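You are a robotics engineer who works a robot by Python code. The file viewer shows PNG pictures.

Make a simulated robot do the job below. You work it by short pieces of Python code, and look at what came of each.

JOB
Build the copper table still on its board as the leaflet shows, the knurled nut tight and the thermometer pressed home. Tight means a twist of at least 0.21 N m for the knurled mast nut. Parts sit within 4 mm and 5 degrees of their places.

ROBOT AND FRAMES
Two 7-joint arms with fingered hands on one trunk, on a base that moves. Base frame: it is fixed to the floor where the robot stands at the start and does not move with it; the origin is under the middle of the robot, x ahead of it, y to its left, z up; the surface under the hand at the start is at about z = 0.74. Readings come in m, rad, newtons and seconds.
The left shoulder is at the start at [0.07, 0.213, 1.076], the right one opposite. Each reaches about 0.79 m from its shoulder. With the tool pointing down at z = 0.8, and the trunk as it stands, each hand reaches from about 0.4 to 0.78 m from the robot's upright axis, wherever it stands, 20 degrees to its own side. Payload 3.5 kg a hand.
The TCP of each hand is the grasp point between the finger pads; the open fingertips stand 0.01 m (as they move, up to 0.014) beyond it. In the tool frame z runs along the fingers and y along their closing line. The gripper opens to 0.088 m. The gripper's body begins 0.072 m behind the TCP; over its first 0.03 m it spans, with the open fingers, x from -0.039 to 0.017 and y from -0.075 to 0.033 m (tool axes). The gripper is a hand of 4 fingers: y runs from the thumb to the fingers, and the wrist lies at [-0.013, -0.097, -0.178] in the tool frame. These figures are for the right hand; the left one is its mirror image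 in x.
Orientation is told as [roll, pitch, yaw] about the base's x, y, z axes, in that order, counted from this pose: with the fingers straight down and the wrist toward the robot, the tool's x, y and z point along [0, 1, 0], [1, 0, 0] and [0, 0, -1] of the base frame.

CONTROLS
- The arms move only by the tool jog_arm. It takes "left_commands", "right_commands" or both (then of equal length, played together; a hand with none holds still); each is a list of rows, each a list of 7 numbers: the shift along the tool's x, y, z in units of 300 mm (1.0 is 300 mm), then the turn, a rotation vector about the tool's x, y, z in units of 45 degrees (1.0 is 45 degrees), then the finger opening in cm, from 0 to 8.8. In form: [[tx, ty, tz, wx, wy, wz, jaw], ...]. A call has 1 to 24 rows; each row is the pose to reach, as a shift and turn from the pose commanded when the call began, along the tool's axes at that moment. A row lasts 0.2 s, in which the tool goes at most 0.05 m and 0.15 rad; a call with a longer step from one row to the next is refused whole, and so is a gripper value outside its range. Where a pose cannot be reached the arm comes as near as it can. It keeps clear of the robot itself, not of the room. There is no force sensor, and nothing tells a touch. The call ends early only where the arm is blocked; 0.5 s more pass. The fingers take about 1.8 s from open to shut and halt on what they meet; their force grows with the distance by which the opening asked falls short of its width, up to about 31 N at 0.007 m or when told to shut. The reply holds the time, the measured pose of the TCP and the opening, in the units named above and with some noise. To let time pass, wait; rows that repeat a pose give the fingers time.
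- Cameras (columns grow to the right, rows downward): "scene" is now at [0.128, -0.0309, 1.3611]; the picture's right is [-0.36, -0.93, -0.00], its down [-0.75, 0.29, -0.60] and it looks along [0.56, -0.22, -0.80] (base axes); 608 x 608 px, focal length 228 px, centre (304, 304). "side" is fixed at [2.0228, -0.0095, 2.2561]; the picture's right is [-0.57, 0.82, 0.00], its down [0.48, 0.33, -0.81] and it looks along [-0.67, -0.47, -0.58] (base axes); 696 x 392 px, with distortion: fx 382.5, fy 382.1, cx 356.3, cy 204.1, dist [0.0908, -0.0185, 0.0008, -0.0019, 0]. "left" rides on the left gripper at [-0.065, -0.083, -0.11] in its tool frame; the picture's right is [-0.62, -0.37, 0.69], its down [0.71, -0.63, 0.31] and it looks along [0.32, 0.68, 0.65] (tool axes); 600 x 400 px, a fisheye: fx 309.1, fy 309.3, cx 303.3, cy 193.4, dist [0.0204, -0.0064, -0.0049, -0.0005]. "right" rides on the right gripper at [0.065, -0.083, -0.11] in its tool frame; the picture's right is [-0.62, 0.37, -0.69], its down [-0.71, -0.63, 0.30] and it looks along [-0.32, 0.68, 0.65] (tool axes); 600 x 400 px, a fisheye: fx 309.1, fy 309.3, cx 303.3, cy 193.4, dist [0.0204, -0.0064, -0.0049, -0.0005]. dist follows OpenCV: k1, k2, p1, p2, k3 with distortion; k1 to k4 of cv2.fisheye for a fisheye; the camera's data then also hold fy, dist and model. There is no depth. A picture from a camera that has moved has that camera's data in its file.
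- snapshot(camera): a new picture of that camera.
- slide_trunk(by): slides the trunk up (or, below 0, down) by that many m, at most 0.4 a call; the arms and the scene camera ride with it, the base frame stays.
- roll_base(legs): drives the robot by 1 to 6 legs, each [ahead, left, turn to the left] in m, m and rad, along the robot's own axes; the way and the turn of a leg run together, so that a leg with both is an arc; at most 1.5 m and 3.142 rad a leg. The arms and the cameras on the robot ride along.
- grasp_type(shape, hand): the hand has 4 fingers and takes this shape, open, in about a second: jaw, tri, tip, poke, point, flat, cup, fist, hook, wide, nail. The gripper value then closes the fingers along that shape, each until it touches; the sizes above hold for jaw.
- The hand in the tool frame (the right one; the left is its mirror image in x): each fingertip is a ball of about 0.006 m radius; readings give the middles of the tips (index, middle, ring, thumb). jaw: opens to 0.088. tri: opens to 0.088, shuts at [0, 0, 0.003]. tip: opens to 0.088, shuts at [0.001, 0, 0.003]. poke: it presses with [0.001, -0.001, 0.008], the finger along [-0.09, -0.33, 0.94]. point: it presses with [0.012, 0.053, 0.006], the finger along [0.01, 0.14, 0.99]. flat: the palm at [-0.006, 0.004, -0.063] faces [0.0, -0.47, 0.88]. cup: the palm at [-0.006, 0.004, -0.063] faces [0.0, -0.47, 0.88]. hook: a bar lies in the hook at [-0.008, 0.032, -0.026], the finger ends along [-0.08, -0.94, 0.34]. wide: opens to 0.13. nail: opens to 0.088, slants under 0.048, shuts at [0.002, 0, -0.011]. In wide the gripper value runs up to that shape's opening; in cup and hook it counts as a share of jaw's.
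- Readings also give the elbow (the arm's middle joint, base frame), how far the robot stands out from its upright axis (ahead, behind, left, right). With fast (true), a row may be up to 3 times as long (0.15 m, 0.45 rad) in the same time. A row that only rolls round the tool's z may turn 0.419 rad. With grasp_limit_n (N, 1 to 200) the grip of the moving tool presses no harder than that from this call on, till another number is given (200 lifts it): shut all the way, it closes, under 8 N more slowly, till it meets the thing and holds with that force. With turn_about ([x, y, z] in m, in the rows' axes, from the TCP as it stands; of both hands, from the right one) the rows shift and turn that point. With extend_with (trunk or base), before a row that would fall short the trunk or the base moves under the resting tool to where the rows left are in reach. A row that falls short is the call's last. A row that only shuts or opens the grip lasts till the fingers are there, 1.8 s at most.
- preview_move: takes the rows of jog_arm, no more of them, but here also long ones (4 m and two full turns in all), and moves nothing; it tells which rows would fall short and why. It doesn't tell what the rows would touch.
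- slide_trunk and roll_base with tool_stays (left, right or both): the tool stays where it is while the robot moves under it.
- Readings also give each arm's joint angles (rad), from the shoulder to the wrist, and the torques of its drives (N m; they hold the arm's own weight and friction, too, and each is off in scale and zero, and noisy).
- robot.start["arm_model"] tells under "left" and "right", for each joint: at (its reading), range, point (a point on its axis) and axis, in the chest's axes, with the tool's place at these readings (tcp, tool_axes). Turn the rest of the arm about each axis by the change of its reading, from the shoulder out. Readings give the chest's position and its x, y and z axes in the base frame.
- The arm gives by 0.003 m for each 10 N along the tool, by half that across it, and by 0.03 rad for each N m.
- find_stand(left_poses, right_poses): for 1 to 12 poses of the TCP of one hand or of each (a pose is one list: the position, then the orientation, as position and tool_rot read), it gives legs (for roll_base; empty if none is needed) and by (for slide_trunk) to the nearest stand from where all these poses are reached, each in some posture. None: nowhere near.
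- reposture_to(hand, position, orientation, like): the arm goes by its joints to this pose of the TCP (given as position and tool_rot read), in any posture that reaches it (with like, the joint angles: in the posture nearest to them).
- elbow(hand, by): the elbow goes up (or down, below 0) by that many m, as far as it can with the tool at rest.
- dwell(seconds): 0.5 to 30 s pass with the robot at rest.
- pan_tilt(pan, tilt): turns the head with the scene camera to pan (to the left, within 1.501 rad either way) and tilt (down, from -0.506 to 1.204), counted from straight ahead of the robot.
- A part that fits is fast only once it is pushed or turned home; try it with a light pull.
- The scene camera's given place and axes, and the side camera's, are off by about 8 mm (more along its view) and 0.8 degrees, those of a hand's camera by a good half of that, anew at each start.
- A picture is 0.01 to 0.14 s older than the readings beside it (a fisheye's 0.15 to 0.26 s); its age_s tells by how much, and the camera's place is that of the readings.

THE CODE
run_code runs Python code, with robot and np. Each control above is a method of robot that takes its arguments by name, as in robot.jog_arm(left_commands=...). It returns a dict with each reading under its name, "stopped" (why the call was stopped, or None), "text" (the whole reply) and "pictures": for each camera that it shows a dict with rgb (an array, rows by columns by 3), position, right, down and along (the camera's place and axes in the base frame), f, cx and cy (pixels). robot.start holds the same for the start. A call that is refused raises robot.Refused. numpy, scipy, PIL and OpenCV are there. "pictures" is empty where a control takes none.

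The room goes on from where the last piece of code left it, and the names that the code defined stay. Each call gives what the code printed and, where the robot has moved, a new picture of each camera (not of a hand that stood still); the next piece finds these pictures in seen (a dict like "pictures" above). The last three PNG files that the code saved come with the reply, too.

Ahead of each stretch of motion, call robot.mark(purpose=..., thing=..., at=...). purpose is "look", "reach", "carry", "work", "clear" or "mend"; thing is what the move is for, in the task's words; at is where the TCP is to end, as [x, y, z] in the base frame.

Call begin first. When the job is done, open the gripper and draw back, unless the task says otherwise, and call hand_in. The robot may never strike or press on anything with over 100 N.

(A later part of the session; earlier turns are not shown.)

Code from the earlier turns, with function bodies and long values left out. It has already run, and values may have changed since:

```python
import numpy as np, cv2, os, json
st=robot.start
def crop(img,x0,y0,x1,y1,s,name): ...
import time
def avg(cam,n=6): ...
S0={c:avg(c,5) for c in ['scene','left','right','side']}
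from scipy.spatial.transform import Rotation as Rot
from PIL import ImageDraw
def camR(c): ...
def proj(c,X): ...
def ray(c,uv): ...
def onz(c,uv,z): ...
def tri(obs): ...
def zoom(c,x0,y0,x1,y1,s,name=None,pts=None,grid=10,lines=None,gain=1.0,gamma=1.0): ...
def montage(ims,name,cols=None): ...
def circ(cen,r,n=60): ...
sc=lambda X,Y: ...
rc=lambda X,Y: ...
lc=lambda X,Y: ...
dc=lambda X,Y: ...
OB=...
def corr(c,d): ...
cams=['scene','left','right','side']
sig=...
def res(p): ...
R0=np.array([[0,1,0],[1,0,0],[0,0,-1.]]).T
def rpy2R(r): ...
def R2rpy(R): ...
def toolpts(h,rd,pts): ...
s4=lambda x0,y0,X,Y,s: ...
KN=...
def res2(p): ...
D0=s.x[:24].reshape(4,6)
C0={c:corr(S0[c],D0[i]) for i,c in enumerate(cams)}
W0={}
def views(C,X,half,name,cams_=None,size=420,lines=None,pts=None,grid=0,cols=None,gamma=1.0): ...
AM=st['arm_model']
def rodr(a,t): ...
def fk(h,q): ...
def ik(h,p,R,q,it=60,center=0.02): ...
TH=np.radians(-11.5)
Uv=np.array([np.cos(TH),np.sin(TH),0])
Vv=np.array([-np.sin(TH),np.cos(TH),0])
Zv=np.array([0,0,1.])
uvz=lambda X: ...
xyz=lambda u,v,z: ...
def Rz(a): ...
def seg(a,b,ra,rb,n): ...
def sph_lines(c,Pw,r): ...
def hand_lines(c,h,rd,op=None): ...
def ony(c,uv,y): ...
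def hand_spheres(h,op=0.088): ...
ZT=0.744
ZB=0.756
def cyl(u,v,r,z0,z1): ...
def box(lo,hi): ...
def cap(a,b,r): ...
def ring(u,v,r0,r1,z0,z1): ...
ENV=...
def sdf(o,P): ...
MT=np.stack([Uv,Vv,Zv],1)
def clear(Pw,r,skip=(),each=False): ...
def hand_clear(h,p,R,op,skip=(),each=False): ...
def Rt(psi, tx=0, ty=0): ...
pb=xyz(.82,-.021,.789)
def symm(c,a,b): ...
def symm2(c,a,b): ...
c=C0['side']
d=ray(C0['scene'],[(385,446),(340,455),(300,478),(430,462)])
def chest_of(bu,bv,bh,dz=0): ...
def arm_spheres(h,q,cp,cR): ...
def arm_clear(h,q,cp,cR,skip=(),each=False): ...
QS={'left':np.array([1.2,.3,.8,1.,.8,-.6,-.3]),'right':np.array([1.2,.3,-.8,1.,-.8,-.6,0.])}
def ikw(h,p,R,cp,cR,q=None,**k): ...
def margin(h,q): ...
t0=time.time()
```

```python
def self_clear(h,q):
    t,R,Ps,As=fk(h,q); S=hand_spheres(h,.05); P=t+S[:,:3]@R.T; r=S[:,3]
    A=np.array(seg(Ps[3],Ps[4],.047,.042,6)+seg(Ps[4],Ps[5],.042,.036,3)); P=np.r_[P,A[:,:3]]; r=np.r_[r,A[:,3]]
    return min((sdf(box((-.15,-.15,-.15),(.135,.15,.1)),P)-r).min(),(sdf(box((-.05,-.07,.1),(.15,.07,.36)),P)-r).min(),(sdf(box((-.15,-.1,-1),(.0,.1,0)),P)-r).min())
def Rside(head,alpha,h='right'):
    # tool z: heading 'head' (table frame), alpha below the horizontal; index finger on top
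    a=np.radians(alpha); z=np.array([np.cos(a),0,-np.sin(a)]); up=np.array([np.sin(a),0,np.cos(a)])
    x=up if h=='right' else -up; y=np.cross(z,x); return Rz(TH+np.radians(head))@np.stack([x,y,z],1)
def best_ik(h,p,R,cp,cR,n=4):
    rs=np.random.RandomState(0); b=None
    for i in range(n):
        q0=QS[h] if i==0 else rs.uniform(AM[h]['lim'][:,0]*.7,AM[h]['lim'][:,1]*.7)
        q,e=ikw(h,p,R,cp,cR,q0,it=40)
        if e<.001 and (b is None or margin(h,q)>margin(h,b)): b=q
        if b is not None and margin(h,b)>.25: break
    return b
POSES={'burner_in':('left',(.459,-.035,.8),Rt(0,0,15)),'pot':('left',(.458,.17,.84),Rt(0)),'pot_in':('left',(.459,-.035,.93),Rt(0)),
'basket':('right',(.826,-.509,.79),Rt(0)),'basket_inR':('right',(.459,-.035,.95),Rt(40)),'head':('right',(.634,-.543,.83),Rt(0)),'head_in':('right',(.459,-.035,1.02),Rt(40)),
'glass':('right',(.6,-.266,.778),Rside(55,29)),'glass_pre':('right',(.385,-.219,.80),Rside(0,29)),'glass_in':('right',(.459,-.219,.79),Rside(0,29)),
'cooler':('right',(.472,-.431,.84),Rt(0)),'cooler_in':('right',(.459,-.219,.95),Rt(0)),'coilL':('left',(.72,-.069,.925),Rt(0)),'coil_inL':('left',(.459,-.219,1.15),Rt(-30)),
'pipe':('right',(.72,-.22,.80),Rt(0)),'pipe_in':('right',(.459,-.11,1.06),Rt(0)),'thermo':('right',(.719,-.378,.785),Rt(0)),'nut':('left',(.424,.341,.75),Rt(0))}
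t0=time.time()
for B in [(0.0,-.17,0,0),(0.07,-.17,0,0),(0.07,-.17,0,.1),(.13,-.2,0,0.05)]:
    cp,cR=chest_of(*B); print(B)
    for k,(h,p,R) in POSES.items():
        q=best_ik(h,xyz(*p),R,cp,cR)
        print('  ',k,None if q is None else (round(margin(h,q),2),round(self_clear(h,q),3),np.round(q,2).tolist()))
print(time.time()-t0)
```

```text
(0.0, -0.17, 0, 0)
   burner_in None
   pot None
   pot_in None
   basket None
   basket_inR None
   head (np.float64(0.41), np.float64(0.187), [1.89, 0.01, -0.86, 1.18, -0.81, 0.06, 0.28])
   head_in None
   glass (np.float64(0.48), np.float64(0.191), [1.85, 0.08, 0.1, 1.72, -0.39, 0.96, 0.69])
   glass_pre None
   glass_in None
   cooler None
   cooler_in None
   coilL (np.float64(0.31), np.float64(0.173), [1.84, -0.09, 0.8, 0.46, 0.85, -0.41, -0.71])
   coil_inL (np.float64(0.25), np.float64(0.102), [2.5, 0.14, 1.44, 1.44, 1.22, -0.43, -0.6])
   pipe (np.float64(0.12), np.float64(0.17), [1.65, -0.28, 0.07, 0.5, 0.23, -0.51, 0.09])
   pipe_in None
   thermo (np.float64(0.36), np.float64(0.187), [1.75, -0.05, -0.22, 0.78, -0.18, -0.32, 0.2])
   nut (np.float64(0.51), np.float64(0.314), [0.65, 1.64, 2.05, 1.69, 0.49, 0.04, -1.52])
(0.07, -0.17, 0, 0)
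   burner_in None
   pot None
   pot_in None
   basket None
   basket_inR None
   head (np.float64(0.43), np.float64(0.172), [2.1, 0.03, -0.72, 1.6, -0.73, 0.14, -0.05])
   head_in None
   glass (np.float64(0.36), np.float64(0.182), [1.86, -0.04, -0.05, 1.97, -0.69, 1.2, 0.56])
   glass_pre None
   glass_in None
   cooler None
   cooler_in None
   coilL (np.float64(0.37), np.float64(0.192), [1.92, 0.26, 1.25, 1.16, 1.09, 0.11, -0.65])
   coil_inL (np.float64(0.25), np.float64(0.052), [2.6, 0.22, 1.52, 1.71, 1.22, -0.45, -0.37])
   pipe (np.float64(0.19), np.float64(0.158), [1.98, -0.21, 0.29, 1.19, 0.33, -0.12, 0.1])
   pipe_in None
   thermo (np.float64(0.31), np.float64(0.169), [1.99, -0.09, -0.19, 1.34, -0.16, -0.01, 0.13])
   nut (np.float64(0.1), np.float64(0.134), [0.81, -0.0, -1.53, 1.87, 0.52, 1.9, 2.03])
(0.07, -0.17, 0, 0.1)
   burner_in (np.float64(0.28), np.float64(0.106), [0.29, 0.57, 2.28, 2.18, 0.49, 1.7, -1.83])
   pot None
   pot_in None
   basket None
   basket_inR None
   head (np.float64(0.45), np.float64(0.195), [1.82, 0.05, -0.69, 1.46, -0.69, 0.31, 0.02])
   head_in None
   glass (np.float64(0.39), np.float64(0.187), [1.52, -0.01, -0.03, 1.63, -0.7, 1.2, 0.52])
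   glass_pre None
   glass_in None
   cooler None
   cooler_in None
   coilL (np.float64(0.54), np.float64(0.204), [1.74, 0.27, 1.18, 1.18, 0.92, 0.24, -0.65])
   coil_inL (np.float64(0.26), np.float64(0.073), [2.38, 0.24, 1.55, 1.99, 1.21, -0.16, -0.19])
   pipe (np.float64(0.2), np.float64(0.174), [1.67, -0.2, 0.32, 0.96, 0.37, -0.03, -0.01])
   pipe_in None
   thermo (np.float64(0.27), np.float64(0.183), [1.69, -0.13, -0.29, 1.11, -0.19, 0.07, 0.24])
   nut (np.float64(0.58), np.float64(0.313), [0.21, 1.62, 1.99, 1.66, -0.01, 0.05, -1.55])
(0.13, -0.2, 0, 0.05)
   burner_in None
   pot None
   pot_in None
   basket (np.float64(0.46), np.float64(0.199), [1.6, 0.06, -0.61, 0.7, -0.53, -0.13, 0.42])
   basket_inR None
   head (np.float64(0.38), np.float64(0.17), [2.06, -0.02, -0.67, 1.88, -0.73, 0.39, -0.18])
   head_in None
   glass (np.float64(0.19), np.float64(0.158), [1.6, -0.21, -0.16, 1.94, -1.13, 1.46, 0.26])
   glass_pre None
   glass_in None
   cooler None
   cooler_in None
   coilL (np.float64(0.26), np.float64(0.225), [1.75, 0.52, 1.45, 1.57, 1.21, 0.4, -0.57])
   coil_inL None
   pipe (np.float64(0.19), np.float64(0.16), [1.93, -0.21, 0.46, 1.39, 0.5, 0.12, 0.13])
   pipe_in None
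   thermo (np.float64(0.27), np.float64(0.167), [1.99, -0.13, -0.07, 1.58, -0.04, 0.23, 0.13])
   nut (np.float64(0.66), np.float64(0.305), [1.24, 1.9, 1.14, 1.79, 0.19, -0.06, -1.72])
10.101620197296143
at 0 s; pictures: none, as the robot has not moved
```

```python
QS={'left':np.array([1.9,.2,.6,1.6,.6,.4,0.]),'right':np.array([1.9,.2,-.6,1.6,-.6,.4,0.])}
for B in [(0.0,-.17,0,0),(0.07,-.17,0,0),(0.07,-.17,0,.1),(0.07,-.17,0,.2)]:
    cp,cR=chest_of(*B); print(B)
    for k,(h,p,R) in POSES.items():
        q=best_ik(h,xyz(*p),R,cp,cR,n=8)
        print('  ',k,None if q is None else (round(float(margin(h,q)),2),round(float(self_clear(h,q)),3),np.round(q,2).tolist()))
def row_to(h,rd,p,R,op):
    p0=np.array(rd[h+'_position']); Ra=rpy2R(rd[h+'_tool_rot'])
    return list(Ra.T@(p-p0)/.3)+list(Rot.from_matrix(Ra.T@R).as_rotvec()/(np.pi/4))+[op*100]
r=robot.preview_move(left_commands=[row_to('left',st,np.array([.459,.135,.8]),R0,.05)]); print(r)
```

```text
(0.0, -0.17, 0, 0)
   burner_in (0.4, 0.154, [2.14, 0.05, 0.7, 2.11, 1.02, 0.42, 0.26])
   pot (0.39, 0.243, [1.94, 1.38, 1.16, 2.12, 1.0, 0.38, -0.93])
   pot_in (0.29, 0.144, [2.35, 0.54, 1.02, 2.23, 1.11, 0.19, 0.03])
   basket None
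   basket_inR (0.31, 0.16, [1.94, 0.02, 1.55, 1.6, 1.15, 0.14, -0.64])
   head (0.52, 0.189, [1.99, 0.11, -0.61, 1.23, -0.62, -0.06, 0.08])
   head_in (0.33, 0.089, [2.49, -0.07, 1.07, 1.61, 0.61, -0.3, -0.34])
   glass (0.55, 0.197, [1.83, 0.15, 0.17, 1.72, -0.41, 0.94, 0.58])
   glass_pre None
   glass_in None
   cooler (0.29, 0.131, [2.41, -0.11, -0.4, 2.19, -0.45, 0.37, -0.14])
   cooler_in (0.25, 0.077, [2.71, -0.02, 0.67, 2.12, 0.57, -0.04, 0.35])
   coilL (0.31, 0.169, [1.93, -0.09, 0.55, 0.65, 0.64, -0.49, -0.43])
   coil_inL (0.37, 0.095, [2.58, 0.14, 1.32, 1.48, 1.09, -0.5, -0.54])
   pipe (0.14, 0.169, [1.59, -0.26, 0.3, 0.37, 0.45, -0.5, -0.19])
   pipe_in (0.32, 0.055, [2.62, -0.08, 1.15, 1.64, 1.09, -0.37, 0.16])
   thermo (0.32, 0.186, [1.73, -0.08, -0.36, 0.76, -0.29, -0.3, 0.33])
   nut (0.83, 0.314, [1.1, 1.63, 1.64, 1.69, 0.53, 0.05, -1.54])
(0.07, -0.17, 0, 0)
   burner_in (0.15, 0.098, [2.12, -0.02, 0.79, 2.37, 1.23, 0.47, 0.62])
   pot None
   pot_in None
   basket None
   basket_inR (0.29, 0.107, [2.05, 0.0, 1.55, 1.87, 1.18, 0.16, -0.33])
   head (0.45, 0.173, [2.12, 0.05, -0.68, 1.61, -0.69, 0.13, -0.08])
   head_in (0.34, 0.052, [2.62, -0.05, 1.16, 1.86, 0.62, -0.24, -0.14])
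   glass (0.55, 0.195, [1.81, 0.17, 0.08, 1.96, -0.79, 1.13, 0.23])
   glass_pre None
   glass_in None
   cooler None
   cooler_in (0.17, 0.059, [2.39, 0.26, 1.28, 2.35, 1.27, 0.04, 0.49])
   coilL (0.51, 0.163, [2.17, 0.11, 0.68, 1.28, 0.69, -0.18, -0.29])
   coil_inL (0.31, 0.05, [2.65, 0.22, 1.47, 1.73, 1.16, -0.48, -0.34])
   pipe (0.52, 0.192, [1.68, 0.12, 1.16, 1.06, 0.91, 0.25, -0.6])
   pipe_in (0.26, 0.024, [2.68, -0.03, 1.34, 1.86, 1.2, -0.37, 0.33])
   thermo (0.28, 0.168, [1.99, -0.12, -0.23, 1.33, -0.2, -0.01, 0.17])
   nut (0.62, 0.306, [0.46, 1.87, 1.94, 1.89, 0.17, 0.02, -1.46])
(0.07, -0.17, 0, 0.1)
   burner_in (0.26, 0.111, [1.79, -0.12, 0.62, 2.14, 1.21, 0.69, 0.64])
   pot (0.27, 0.195, [0.58, 1.55, 2.09, 2.24, 0.57, 0.61, -1.23])
   pot_in None
   basket None
   basket_inR (0.28, 0.121, [1.73, -0.02, 1.49, 1.87, 1.19, 0.47, -0.42])
   head (0.52, 0.198, [1.86, 0.12, -0.59, 1.47, -0.61, 0.27, -0.06])
   head_in (0.28, 0.113, [1.96, -0.01, 1.54, 1.88, 1.19, 0.25, -0.34])
   glass (0.53, 0.194, [1.47, 0.13, 0.09, 1.62, -0.83, 1.13, 0.24])
   glass_pre None
   glass_in None
   cooler (0.23, 0.174, [0.7, 1.25, 2.12, 2.28, 0.95, 0.84, -0.96])
   cooler_in (0.16, 0.092, [2.17, 0.1, 1.08, 2.35, 1.23, 0.38, 0.63])
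   coilL (0.49, 0.179, [1.97, 0.09, 0.63, 1.26, 0.59, -0.01, -0.27])
   coil_inL (0.35, 0.07, [2.45, 0.24, 1.47, 2.0, 1.11, -0.19, -0.17])
   pipe (0.31, 0.179, [1.61, -0.09, 0.6, 0.93, 0.53, 0.06, -0.27])
   pipe_in (0.26, 0.052, [2.45, -0.1, 1.31, 2.01, 1.21, -0.09, 0.53])
   thermo (0.32, 0.185, [1.7, -0.09, -0.21, 1.12, -0.14, 0.06, 0.17])
   nut (0.48, 0.313, [0.11, 1.62, 2.09, 1.66, -0.02, 0.05, -1.55])
(0.07, -0.17, 0, 0.2)
   burner_in (0.32, 0.144, [1.46, -0.08, 0.55, 1.81, 1.11, 0.85, 0.42])
   pot (0.52, 0.237, [0.83, 1.38, 1.46, 1.99, 0.1, 0.61, -1.49])
   pot_in (0.22, 0.122, [1.71, 0.43, 0.9, 2.29, 1.17, 0.91, 0.26])
   basket None
   basket_inR (0.3, 0.133, [1.23, 0.03, 1.61, 1.74, 1.17, 0.84, -0.84])
   head (0.58, 0.208, [1.57, 0.18, -0.48, 1.2, -0.51, 0.32, -0.01])
   head_in (0.26, 0.121, [1.6, -0.02, 1.5, 1.84, 1.2, 0.57, -0.5])
   glass (0.52, 0.16, [1.12, 0.12, 0.17, 1.14, -0.7, 1.0, 0.36])
   glass_pre None
   glass_in None
   cooler (0.48, 0.191, [1.75, 0.08, -0.26, 2.03, -0.44, 0.9, -0.3])
   cooler_in (0.24, 0.106, [2.01, -0.16, 0.73, 2.21, 0.99, 0.62, 0.7])
   coilL (0.44, 0.189, [1.73, 0.04, 0.57, 1.11, 0.48, 0.09, -0.28])
   coil_inL (0.37, 0.088, [2.25, 0.19, 1.37, 2.15, 1.08, 0.12, -0.07])
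   pipe (0.21, 0.135, [0.99, -0.13, 2.03, 0.25, 0.3, 0.5, -1.89])
   pipe_in (0.18, 0.081, [2.19, -0.22, 1.19, 2.03, 1.24, 0.19, 0.65])
   thermo (0.35, 0.17, [1.3, -0.06, -0.27, 0.63, -0.12, -0.02, 0.25])
   nut (0.69, 0.295, [0.25, 1.3, 1.87, 1.31, -0.1, -0.02, -1.65])
{'stopped': None, 'text': 'every row is in reach\nleft fingertips at the last pose, as now bent (base frame): [[0.507, 0.131, 0.798], [0.508, 0.145, 0.797], [0.508, 0.159, 0.8], [0.408, 0.136, 0.799]]', 'every row is in reach': '', 'left fingertips at the last pose, as now bent (base frame)': [[0.507, 0.131, 0.798], [0.508, 0.145, 0.797], [0.508, 0.159, 0.8], [0.408, 0.136, 0.799]], 'pictures': {}}
at 0 s; pictures: scene, side
```

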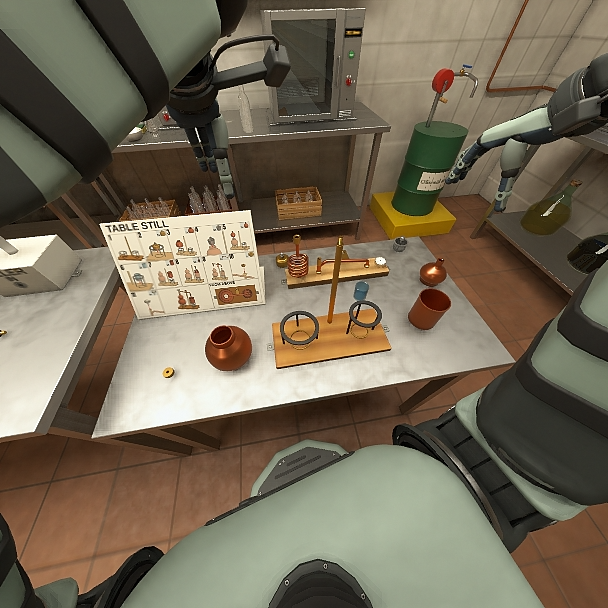

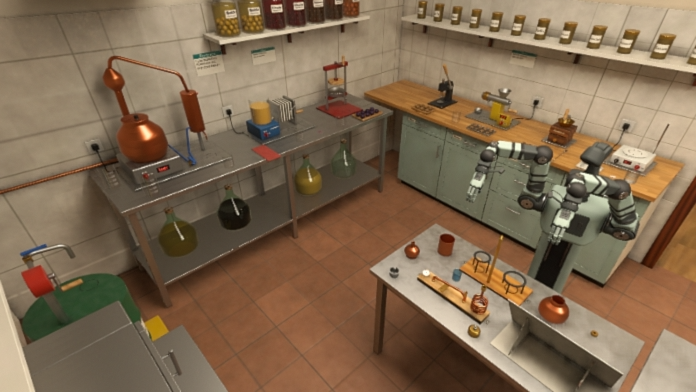

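```python
LOG=[]; cur=dict(st)
def upd(r):
    global cur
    cur.update({k:v for k,v in r.items() if k not in('pictures','text')}); LOG.append({k:v for k,v in r.items() if k!='pictures'})
    if r.get('stopped'): print('STOPPED:',r['stopped'])
    return r
def base_leg(bu,bv,bh):
    x,y,a=cur['robot x, y, heading']; T=xyz(bu,bv,0); d=Rz(-a)@(T-[x,y,0]); th=TH+np.radians(bh)-a
    if abs(th)<1e-4: return [d[0],d[1],0.]
    V=np.array([[np.sin(th),-(1-np.cos(th))],[1-np.cos(th),np.sin(th)]])/th; s_=np.linalg.solve(V,d[:2]); return [float(s_[0]),float(s_[1]),float(th)]
leg=base_leg(.195,-.17,-15); print(leg)
robot.mark(purpose='reach',thing='burner',at=[float(x) for x in pb])
r=upd(robot.pan_tilt(pan=0.0,tilt=0.925))
r=upd(robot.roll_base(legs=[leg])); print(r['text'])
```

```text
[0.20044567244860848, -0.16591091743674366, -0.4605122517784973]
t: 3.6
left_position: [0.6006, -0.471, 1.2078]
left_tool_rot: [0.004, 0.004, -0.462]
left_gripper_width: 0.0877
left_shape: jaw
left_fingertips: [[-0.0053, 0.0483, 0.0024], [0.0096, 0.0502, 0.0024], [0.0227, 0.0499, 0.0009], [0.0004, -0.0496, 0.0013]]
left_joint angles: [2.749, -0.278, 0.803, 0.949, 1.075, -0.934, -0.309]
left_joint torques: [10.37, 6.13, -0.12, -5.61, 0.03, 0.29, 0.15]
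left_elbow: [0.3823, -0.1909, 1.3247]
right_position: [0.3059, -0.749, 1.1756]
right_tool_rot: [0.002, 0.004, -0.466]
right_gripper_width: 0.0875
right_shape: jaw
right_fingertips: [[0.0062, 0.0493, 0.0015], [-0.0082, 0.0502, 0.0033], [-0.0228, 0.0504, -0.0003], [0.0, -0.05, 0.0013]]
right_joint angles: [2.964, -0.079, -1.244, 1.693, -1.215, -0.707, -0.047]
right_joint torques: [6.95, -5.4, -1.43, -4.56, -0.17, 0.33, 0.06]
right_elbow: [0.1791, -0.4575, 1.3649]
trunk travel left (down, up): [-0.64, 0.2]
robot x, y, heading: [0.1578, -0.1989, -0.466]
stands out: [0.578, 0.265, 0.276, 0.471]
chest position: [0.1601, -0.2095, 1.0763]
chest axes: [[0.8942, -0.4476, -0.0032], [0.4476, 0.8942, 0.0026], [0.0016, -0.0038, 1.0]]
head pan, tilt: [-0.002, 0.925]
at 4 s; pictures: scene, right, left, side
```

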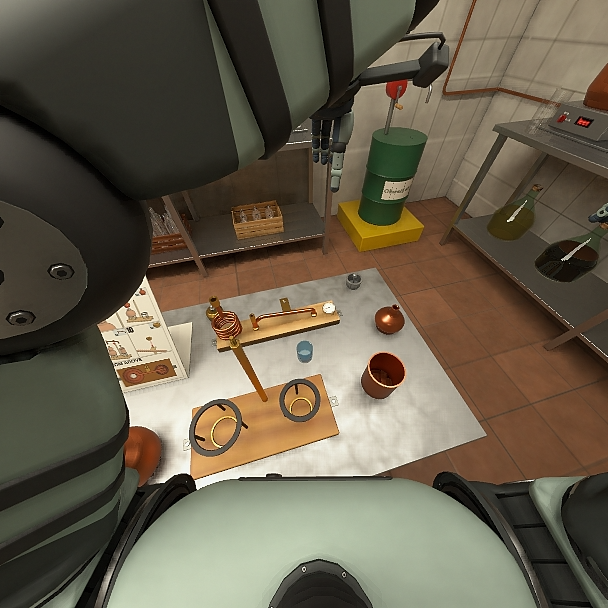

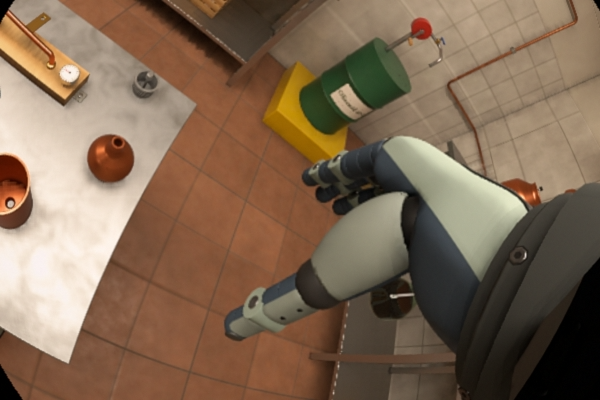

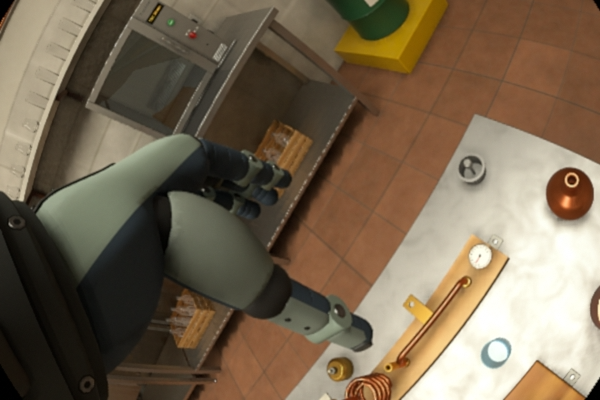

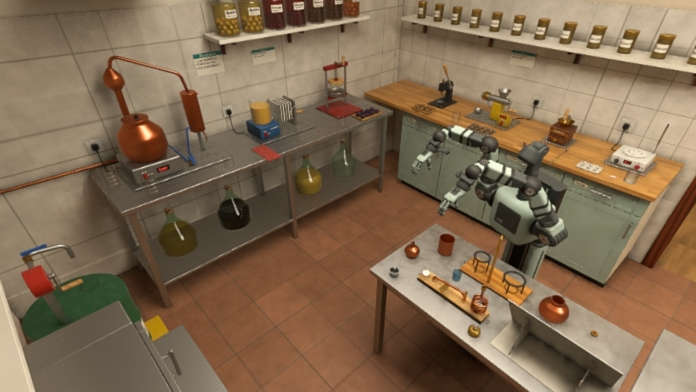

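```python
r=robot.snapshot(camera='left'); print(r.keys()); print(r['text'])
for i in range(4):
    r=robot.snapshot(camera='left'); p=r['pictures']['left']; print(p['position'],p['right'],p['age_s'],r.get('left_position'),r.get('t'))
print({k:(v['position'],v['right'],v['along']) for k,v in seen.items()})
S1={c:avg(c,4) for c in cams}
C1={c:corr(S1[c],D0[i]) for i,c in enumerate(cams)}
PW=np.array(list(W0.values()))
zoom(C1['scene'],170,260,420,480,5,'a.png',pts=proj(C1['scene'],PW))
zoom(C1['left'],310,100,600,400,4,'b.png',pts=proj(C1['left'],PW))
zoom(C1['right'],0,0,220,380,3.5,'c.png',pts=proj(C1['right'],PW))
```

```text
dict_keys(['stopped', 'text', 'taken', 'pictures'])
taken
[ 0.4956 -0.4933  1.3164] [-0.6095 -0.3865 -0.6921] 0.223 None None
[ 0.4956 -0.4933  1.3164] [-0.6095 -0.3865 -0.6921] 0.223 None None
[ 0.4956 -0.4933  1.3164] [-0.6095 -0.3865 -0.6921] 0.223 None None
[ 0.4956 -0.4933  1.3164] [-0.6095 -0.3865 -0.6921] 0.223 None None
{'scene': (array([ 0.2766, -0.2679,  1.361 ]), array([-0.4486, -0.8937, -0.0026]), array([ 0.5371, -0.2673, -0.8   ])), 'right': (array([ 0.2614, -0.6541,  1.287 ]), array([ 0.0535, -0.7229,  0.6889]), array([ 0.4635, -0.5931, -0.6583])), 'left': (array([ 0.4956, -0.4933,  1.3164]), array([-0.6095, -0.3865, -0.6921]), array([ 0.7542, -0.0138, -0.6565])), 'side': (array([ 2.0228, -0.0095,  2.2561]), array([-0.5734,  0.8192,  0.    ]), array([-0.665 , -0.4655, -0.584 ]))}
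at 4 s; pictures: a.png, b.png, c.png
```

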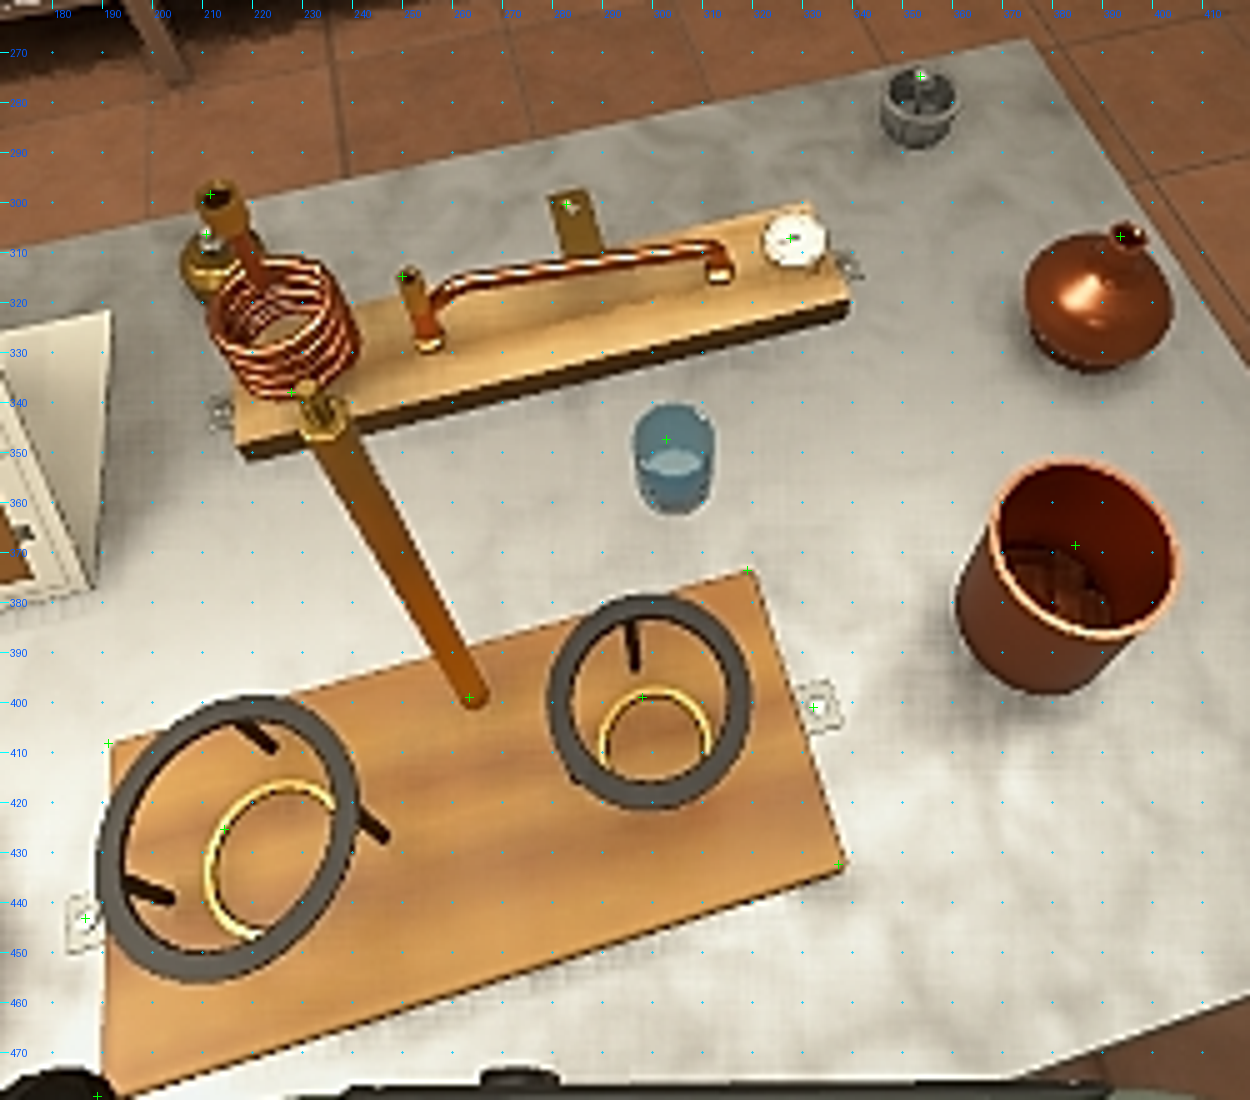

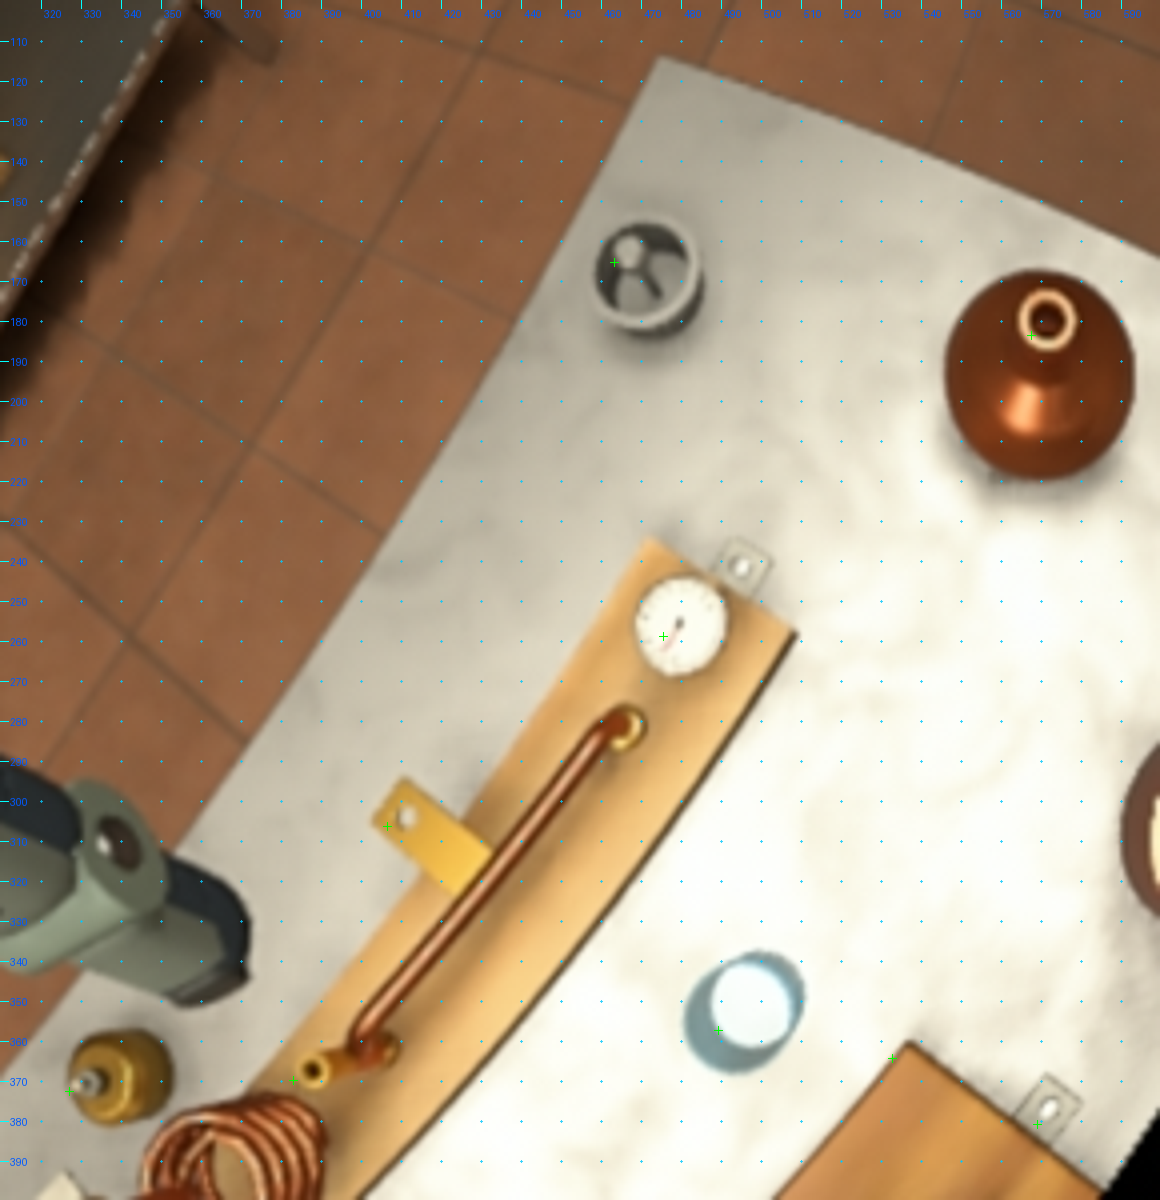

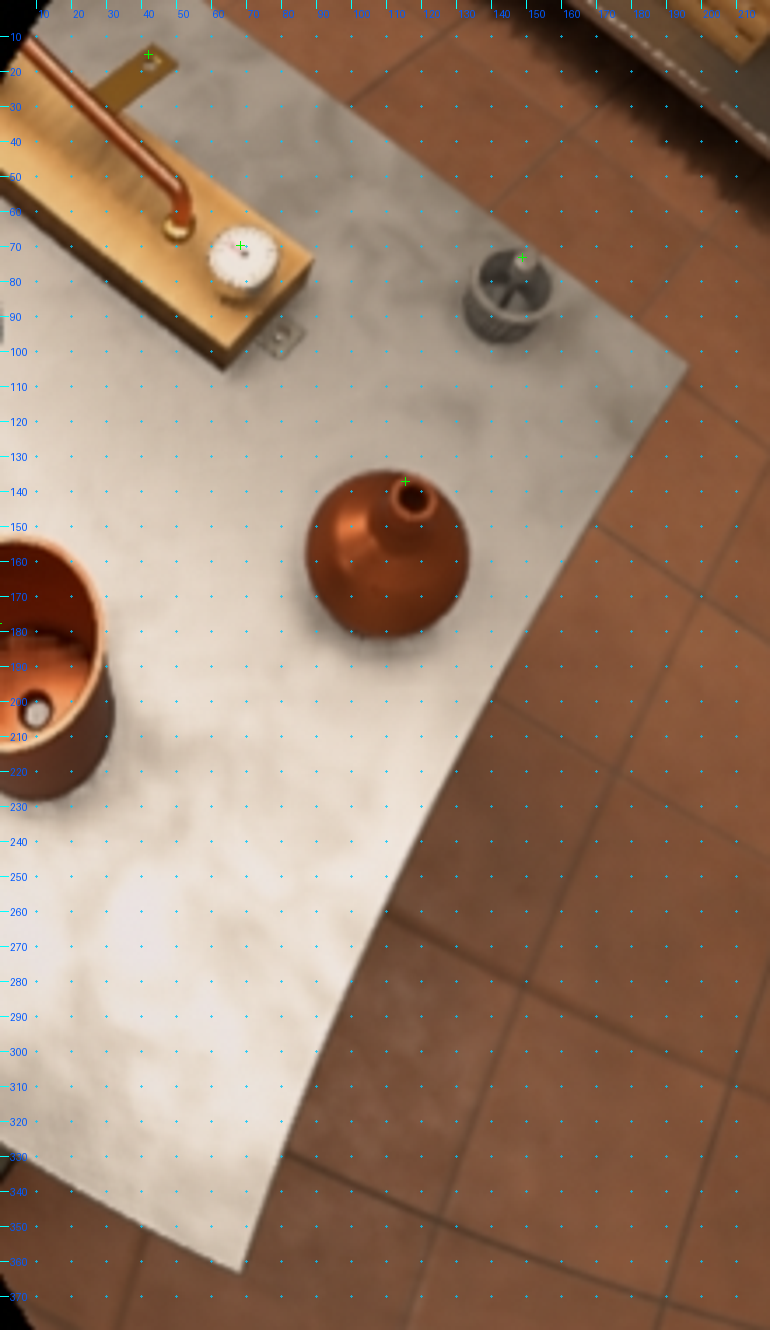

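```python
from scipy.ndimage import map_coordinates, gaussian_filter
from scipy.sparse import lil_matrix
# world model in table coordinates; each entry is a small parameter vector
WM={'table':np.array([.297,.90,-.62,.51,.744,0.]),'board':np.array([.387,.533,-.293,.044,.756,0.]),'rack':np.array([.679,.759,-.403,-.026,.767,0.]),
    'ringL':np.array([.459,-.035,.829,.043,.054,.005]),'ringR':np.array([.459,-.219,.849,.034,.045,.005]),'mast':np.array([.508,-.135,.008])}
def rect_pts(w,side,t,dz=0):
    u0,u1,v0,v1,z,a=w; cu,cv=(u0+u1)/2,(v0+v1)/2
    if side==0: u=u0+0*t; v=v0+(v1-v0)*t
    elif side==1: u=u1+0*t; v=v0+(v1-v0)*t
    elif side==2: v=v0+0*t; u=u0+(u1-u0)*t
    else: v=v1+0*t; u=u0+(u1-u0)*t
    return np.stack([cu+(u-cu)*np.cos(a)-(v-cv)*np.sin(a),cv+(u-cu)*np.sin(a)+(v-cv)*np.cos(a),z+dz+0*t],1)@MT.T
def curve(W,kind,arg,t,cpos):
    if kind in('table','board','rack'): return rect_pts(W[kind],arg,t)
    if kind in('ringL','ringR'):
        w=W[kind]; inner,low=arg; r=w[3] if inner else w[4]
        return np.stack([w[0]+r*np.cos(t),w[1]+r*np.sin(t),w[2]-w[5]*low+0*t],1)@MT.T
    if kind=='mast':
        w=W[kind]; c=uvz(cpos)[:2]-w[:2]; D=np.linalg.norm(c); a=np.arctan2(c[1],c[0])+arg*np.arccos(w[2]/D)
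        return np.stack([w[0]+w[2]*np.cos(a)+0*t,w[1]+w[2]*np.sin(a)+0*t,t],1)@MT.T
def lab(c):
    if 'lab' not in c:
        a=c['rgb'].astype(np.float32); c['lab']=np.stack([gaussian_filter(a[...,i],.6) for i in range(3)],-1)
    return c['lab']
def find_edges(c,uv,nrm,rad=2.5,thr=6,step=.25):
    s_=np.arange(-rad-1,rad+1.01,step); P=uv[:,None,:]+s_[None,:,None]*nrm[:,None,:]; tg=np.stack([-nrm[:,1],nrm[:,0]],1)
    I=0
    for o in (-.7,0,.7):
        Q=P+o*tg[:,None,:]; I=I+np.stack([map_coordinates(lab(c)[...,i],[Q[...,1],Q[...,0]],order=1,mode='nearest') for i in range(3)],-1)/3
    k=int(round(.5/step)); G=np.linalg.norm(I[:,2*k:]-I[:,:-2*k],axis=2); sg=s_[k:-k]
    G=gaussian_filter(G,(0,1.5)); j=np.argmax(G*np.exp(-.5*(sg/(rad*1.2))**2),1); 
    for _ in range(4):
        jj=np.clip(j,1,len(sg)-2); i=np.arange(len(j)); j=jj+np.where(G[i,jj+1]>G[i,jj],1,np.where(G[i,jj-1]>G[i,jj],-1,0))
    ok=(j>0)&(j<len(sg)-1); j=np.clip(j,1,len(sg)-2); i=np.arange(len(j)); a,b,d=G[i,j-1],G[i,j],G[i,j+1]
    off=sg[j]+step*np.clip(.5*(a-d)/(a-2*b+d-1e-9),-1,1)
    return uv+off[:,None]*nrm, ok&(b>thr)&(np.abs(off)<=rad), b
def visible(c,X,occ,envs,skip):
    uv=proj(c,X); H,Wd=c['rgb'].shape[:2]; ok=(uv[:,0]>5)&(uv[:,0]<Wd-6)&(uv[:,1]>5)&(uv[:,1]<H-6)&((X-c['position'])@c['along']>0.02)
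    if c.get('model')=='fisheye': ok&=np.hypot(uv[:,0]-c['cx'],uv[:,1]-c['cy'])<325
    d=X-c['position']; D=np.linalg.norm(d,axis=1); d=d/D[:,None]
    if occ is not None and len(occ):
        o=occ[:,:3]-c['position']; keep=np.linalg.norm(o,axis=1)>occ[:,3]+.003; o=o[keep]; rr=occ[keep,3]
        t=np.clip(d@o.T,0,D[:,None]); dist=np.sqrt(np.maximum((o**2).sum(1)[None]-2*t*(d@o.T)+t*t,0)); ok&=(dist>rr[None]+.003+t*.008).all(1)
    s_=np.r_[np.arange(.012,.12,.003),np.arange(.12,.42,.005)]; Q=(X[:,None,:]-d[:,None,:]*np.minimum(s_[None,:],D[:,None]-.02)[...,None]).reshape(-1,3)@MT
    for k,L in envs.items():
        if k=='table': continue
        for o in L:
            if k==skip and o[0]!='cyl' or (k==skip=='mast'): continue
            ok&=sdf(o,Q).reshape(len(X),-1).min(1)>(.004 if k not in('board','rack') else .001)
    return ok
def robot_occ(rd):
    out=[]; cp=np.array(rd['chest position']); cR=np.array(rd['chest axes']).T
    for h in('left','right'):
        S=hand_spheres(h,rd[h+'_gripper_width']); out.append(np.c_[toolpts(h,rd,S[:,:3]),S[:,3]*1.15])
        out.append(arm_spheres(h,np.array(rd[h+'_joint angles']),cp,cR)[0]*[1,1,1,1.15])
    out.append([np.r_[cp+cR@[.07,y,.02],.072] for y in np.linspace(-.22,.22,15)])
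    return np.vstack(out)
PICS=[]; HE={c:D0[i].copy() for i,c in enumerate(cams)}; STAND=[np.zeros(3)]
def addpic(cam,p,rd,stand,extra=None):
    q={'cam':cam,'raw':{k:v for k,v in p.items() if k!='all'},'d':np.zeros(6),'stand':stand,'occ':robot_occ(rd),'env':{k:list(v) for k,v in ENV.items()},'rd':dict(rd),'obs':[],'pts':{}}
    if extra is not None: q['occ']=np.r_[q['occ'],extra]
    lab(q['raw']); PICS.append(q); return q
def camof(q,he=None,d=None,so=None):
    c=corr(q['raw'],(HE[q['cam']] if he is None else he)+(q['d'] if d is None else d))
    if q['cam']!='side':
        so=STAND[q['stand']] if so is None else so; Rs=Rz(so[2]); c0=np.array([.15,-.2,0])
        c['position']=Rs@(c['position']-c0)+c0+[so[0],so[1],0]
        for k in('right','down','along'): c[k]=Rs@c[k]
    return c
def collect(q,rad=2.5):
    c=camof(q); cp=c['position']; cu=uvz(cp); obs=[]; todo=[]
    for k,n in(('table',60),('board',30),('rack',30)):
        for side in range(4): todo.append((k,side,np.linspace(.03,.97,n if side<2 else n//2)))
    for k in('ringL','ringR'):
        if k in q.get('hide',()): continue
        w=WM[k]; t=np.linspace(0,2*np.pi,48,endpoint=False)
        for inner in(0,1):
            r=w[3] if inner else w[4]; face=((cu[0]-w[0])*np.cos(t)+(cu[1]-w[1])*np.sin(t)-r)*(-1 if inner else 1)>0
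            todo+= [(k,(inner,1),t[face]),(k,(inner,0),t[~face])]
    todo+=[('mast',sg,np.linspace(.78,1.035,24)) for sg in(-1,1)]
    for k,arg,t in todo:
        if len(t)==0: continue
        X=curve(WM,k,arg,t,cp); ok=visible(c,X,q['occ'],q['env'],k)
        if k in('table','board','rack'):
            w=WM[k]; facing=[cu[0]<w[0],cu[0]>w[1],cu[1]<w[2],cu[1]>w[3]][arg]
            if facing and k=='board': continue
            if facing and k!='board':
                a=proj(c,X); b=proj(c,X-[0,0,.02]); tg=proj(c,curve(WM,k,arg,t+1e-3,cp))-a; tg/=np.linalg.norm(tg,axis=1)[:,None]
                ok&=np.abs(np.cross(tg,b-a))>4
                if k=='table': continue
        if not ok.any(): continue
        t=t[ok]; uv=proj(c,X[ok]); tg=proj(c,curve(WM,k,arg,t+1e-3,cp))-uv; tg/=np.linalg.norm(tg,axis=1)[:,None]; n=np.stack([tg[:,1],-tg[:,0]],1)
        e,g,_=find_edges(c,uv,n,rad)
        if g.any(): obs.append((k,arg,t[g],e[g],n[g]))
    q['obs']=obs
LM={k:v.copy() for k,v in W0.items()}
def pic_res(q,W,L,he,d,so):
    c=camof(q,he,d,so); r=[]; sg=.6 if q['cam']!='side' else .8
    for k,arg,t,e,n in q['obs']: r.append(((proj(c,curve(W,k,arg,t,c['position']))-e)*n).sum(1)/sg)
    for k,uv in q['pts'].items(): r.append((proj(c,L[k])[0]-uv)/.4)
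    for X,uv,s_ in q.get('known',[]): r.append((proj(corr(q['raw'],he+d),X)[0]-uv)/s_)
    return np.concatenate(r) if r else np.zeros(0)
PN=np.array([.001,.001,.001,.002,.002,.002])
def adjust(free=None,world=True,nfev=12,verbose=True):
    free=PICS if free is None else free; blocks=[]
    if world:
        blocks+=[('W',k,WM[k]) for k in WM]+[('H',k,HE[k]) for k in HE]+[('S',i,STAND[i]) for i in range(1,len(STAND))]
        blocks+=[('L',k,LM[k]) for k in LM if sum(k in q['pts'] for q in PICS)>=2]
    blocks+=[('P',i,q['d']) for i,q in enumerate(free)]
    idx={}; n=0
    for a,k,v in blocks: idx[a,k]=slice(n,n+len(v)); n+=len(v)
    x=np.concatenate([v for a,k,v in blocks]); x0=x.copy()
    def get(x,a,k,dflt): return x[idx[a,k]] if (a,k) in idx else dflt
    def one(x,i):
        q=free[i]; W={k:get(x,'W',k,WM[k]) for k in WM}; L={k:get(x,'L',k,LM[k]) for k in q['pts']}
        return pic_res(q,W,L,get(x,'H',q['cam'],HE[q['cam']]),x[idx['P',i]],get(x,'S',q['stand'],STAND[q['stand']]))
    pw=np.zeros(n); pm=np.zeros(n)
    for a,k,v in blocks:
        if a=='P': pw[idx[a,k]]=1/PN*(1 if free[k]['cam']!='side' else 20)
        if a=='H': pw[idx[a,k]]=1/np.array(sig[k])
        if a=='S': pw[idx[a,k]]=1/np.array([.002,.002,.002])
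        if a in 'WL': pw[idx[a,k]]=1/.03; pm[idx[a,k]]=v
    for it in range(nfev):
        H=np.diag(pw**2); g=pw**2*(x-pm); stats=[]
        for i,q in enumerate(free):
            r=one(x,i)
            if len(r)==0: stats.append(0); continue
            keys_=[('P',i),('H',q['cam']),('S',q['stand'])]+[('W',k) for k in {o[0] for o in q['obs']}]+[('L',k) for k in q['pts']]
            cols=np.concatenate([np.arange(n)[idx[k]] for k in keys_ if k in idx]); J=np.zeros((len(r),len(cols)))
            for j,cc in enumerate(cols):
                y=x.copy(); y[cc]+=1e-6; J[:,j]=(one(y,i)-r)/1e-6
            w=1/(1+(r/1.0)**2); H[np.ix_(cols,cols)]+=J.T@(J*w[:,None]); g[cols]+=J.T@(w*r); stats.append((len(r),round(float(np.median(np.abs(r))*.6),2)))
        dx=-np.linalg.solve(H,g); x+=dx
        if np.abs(dx).max()<3e-5: break
    for a,k,v in blocks: v[:]=x[idx[a,k]]
    if verbose: print(stats)
    return np.linalg.inv(H),idx
for c in cams:
    q=addpic(c,S0[c],st,0); q['pts']={k:np.array(o[c]) for k,o in OB.items() if c in o and k in('coiltop','well','dial','wick','hole','basketknob','headtop','pot','nut','cooler','tabL','tabR','glass')}
    q['known']=[(X,np.array(uv),s_) for cc,X,uv,s_ in KN if cc==c]
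STAND.append(np.zeros(3))
q=addpic('scene',S1['scene'],cur,1); q['pts']={k:np.array(s4(170,260,*v,5)) for k,v in {'coiltop':(216,194),'well':(409,274),'dial':(795,239),'wick':(207,232),'hole':(571,206),'basketknob':(921,76),'headtop':(1128,235),'cooler':(1084,548),'tabL':(88,917),'tabR':(818,706),'glass':(674,439)}.items()}
q=addpic('left',S1['left'],cur,1); q['pts']={k:np.array(s4(310,100,*v,4)) for k,v in {'well':(312,1071),'dial':(680,624),'wick':(84,1082),'hole':(406,817),'basketknob':(628,250),'headtop':(1047,320),'tabR':(1049,1109)}.items()}
q=addpic('right',S1['right'],cur,1); q['pts']={k:np.array(s4(0,0,*v,3.5)) for k,v in {'dial':(244,254),'hole':(151,63),'basketknob':(524,260),'headtop':(413,499)}.items()}
t0=time.time(); adjust()
for rad in (4,2.5,1.8):
    for q in PICS: collect(q,rad)
    cov,idx=adjust(nfev=6)
def report():
    for k in HE: print(k,np.round(HE[k][:3]*1000,1),np.round(np.degrees(HE[k][3:]),2),'sd',np.round(np.sqrt(np.diag(cov)[idx['H',k]])[:3]*1000,1))
    for k in WM: print(k,np.round(WM[k],4))
    print('stands',np.round(STAND,4))
report(); print([np.round(q['d']/PN,1).tolist() for q in PICS]); print({k:np.round(uvz(v),4).tolist() for k,v in LM.items() if ('L',k) in idx}); print(time.time()-t0)
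def showobs(q,name,s=2):
    c=camof(q); im=zoom(c,0,0,1000,1000,s,grid=0); d=ImageDraw.Draw(im)
    for k,arg,t,e,n in q['obs']:
        r=((proj(c,curve(WM,k,arg,t,c['position']))-e)*n).sum(1)
        for (u,v),x in zip(e,r): d.ellipse([(u+.5)*s-2,(v+.5)*s-2,(u+.5)*s+1,(v+.5)*s+1],fill=(0,255,0) if abs(x)<.5 else (255,0,0))
    im.save(name)
showobs(PICS[4],'a.png'); showobs(PICS[2],'b.png'); showobs(PICS[5],'c.png')
```

```text
[(38, 0.19), (24, 0.16), (26, 0.23), (18, 0.28), (22, 0.18), (14, 0.12), (8, 0.12)]
[(388, 0.12), (243, 0.08), (356, 0.09), (385, 0.13), (384, 0.08), (58, 0.12), (34, 0.06)]
[(391, 0.1), (273, 0.09), (402, 0.1), (381, 0.1), (394, 0.08), (98, 0.09), (89, 0.09)]
[(391, 0.1), (269, 0.08), (403, 0.1), (367, 0.08), (391, 0.08), (98, 0.1), (90, 0.08)]
scene [-2.8 -0.8 -5.7] [ 0.54 -0.61  0.42] sd [1.4 1.1 1.1]
left [0.  2.6 0.3] [ 0.35  0.77 -0.05] sd [1.1 1.1 1.2]
right [ 6.6  1.6 -7.1] [-0.17 -0.3   0.16] sd [1.1 1.1 1.4]
side [ 0.9 -0.7 -3.9] [-0.06  0.39 -0.66] sd [4.5 4.7 6.1]
table [ 0.2929  0.8875 -0.6312  0.5017  0.7416  0.    ]
board [ 0.3853  0.5357 -0.2946  0.0451  0.7546 -0.001 ]
rack [ 6.798e-01  7.601e-01 -4.043e-01 -2.570e-02  7.673e-01  1.000e-04]
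ringL [ 0.4608 -0.0348  0.83    0.0433  0.0544  0.0042]
ringR [ 0.4607 -0.2194  0.8499  0.0335  0.0447  0.004 ]
mast [ 0.5086 -0.1366  0.0072]
stands [[0.     0.     0.    ]
 [0.0015 0.0032 0.0011]]
[[-0.5, 0.0, -0.3, -0.2, -0.5, -0.1], [1.3, -0.2, 0.3, 0.2, 1.2, 0.0], [0.4, 0.3, 0.3, -0.6, -0.5, -0.3], [0.0, -0.0, -0.0, -0.0, 0.0, -0.0], [0.4, -0.0, 0.3, 0.3, 0.3, 0.2], [-1.3, 0.4, -0.3, 0.0, -0.6, -0.1], [-0.0, -0.2, -0.5, 0.4, 0.3, 0.4]]
{'tabL': [0.4608, 0.0577, 0.7409], 'tabR': [0.4602, -0.3062, 0.7445], 'coiltop': [0.7209, -0.0703, 0.9341], 'well': [0.7202, -0.1447, 0.8358], 'dial': [0.7204, -0.3791, 0.7862], 'wick': [0.822, -0.0218, 0.7887], 'hole': [0.7682, -0.2469, 0.8076], 'basketknob': [0.8261, -0.5085, 0.7926], 'cooler': [0.472, -0.4323, 0.8477], 'headtop': [0.6339, -0.5461, 0.8402], 'pot': [0.4583, 0.1689, 0.8518], 'nut': [0.4244, 0.3405, 0.7551], 'glass': [0.6005, -0.2658, 0.7988]}
51.600043058395386
at 4 s; pictures: a.png, b.png, c.png
```

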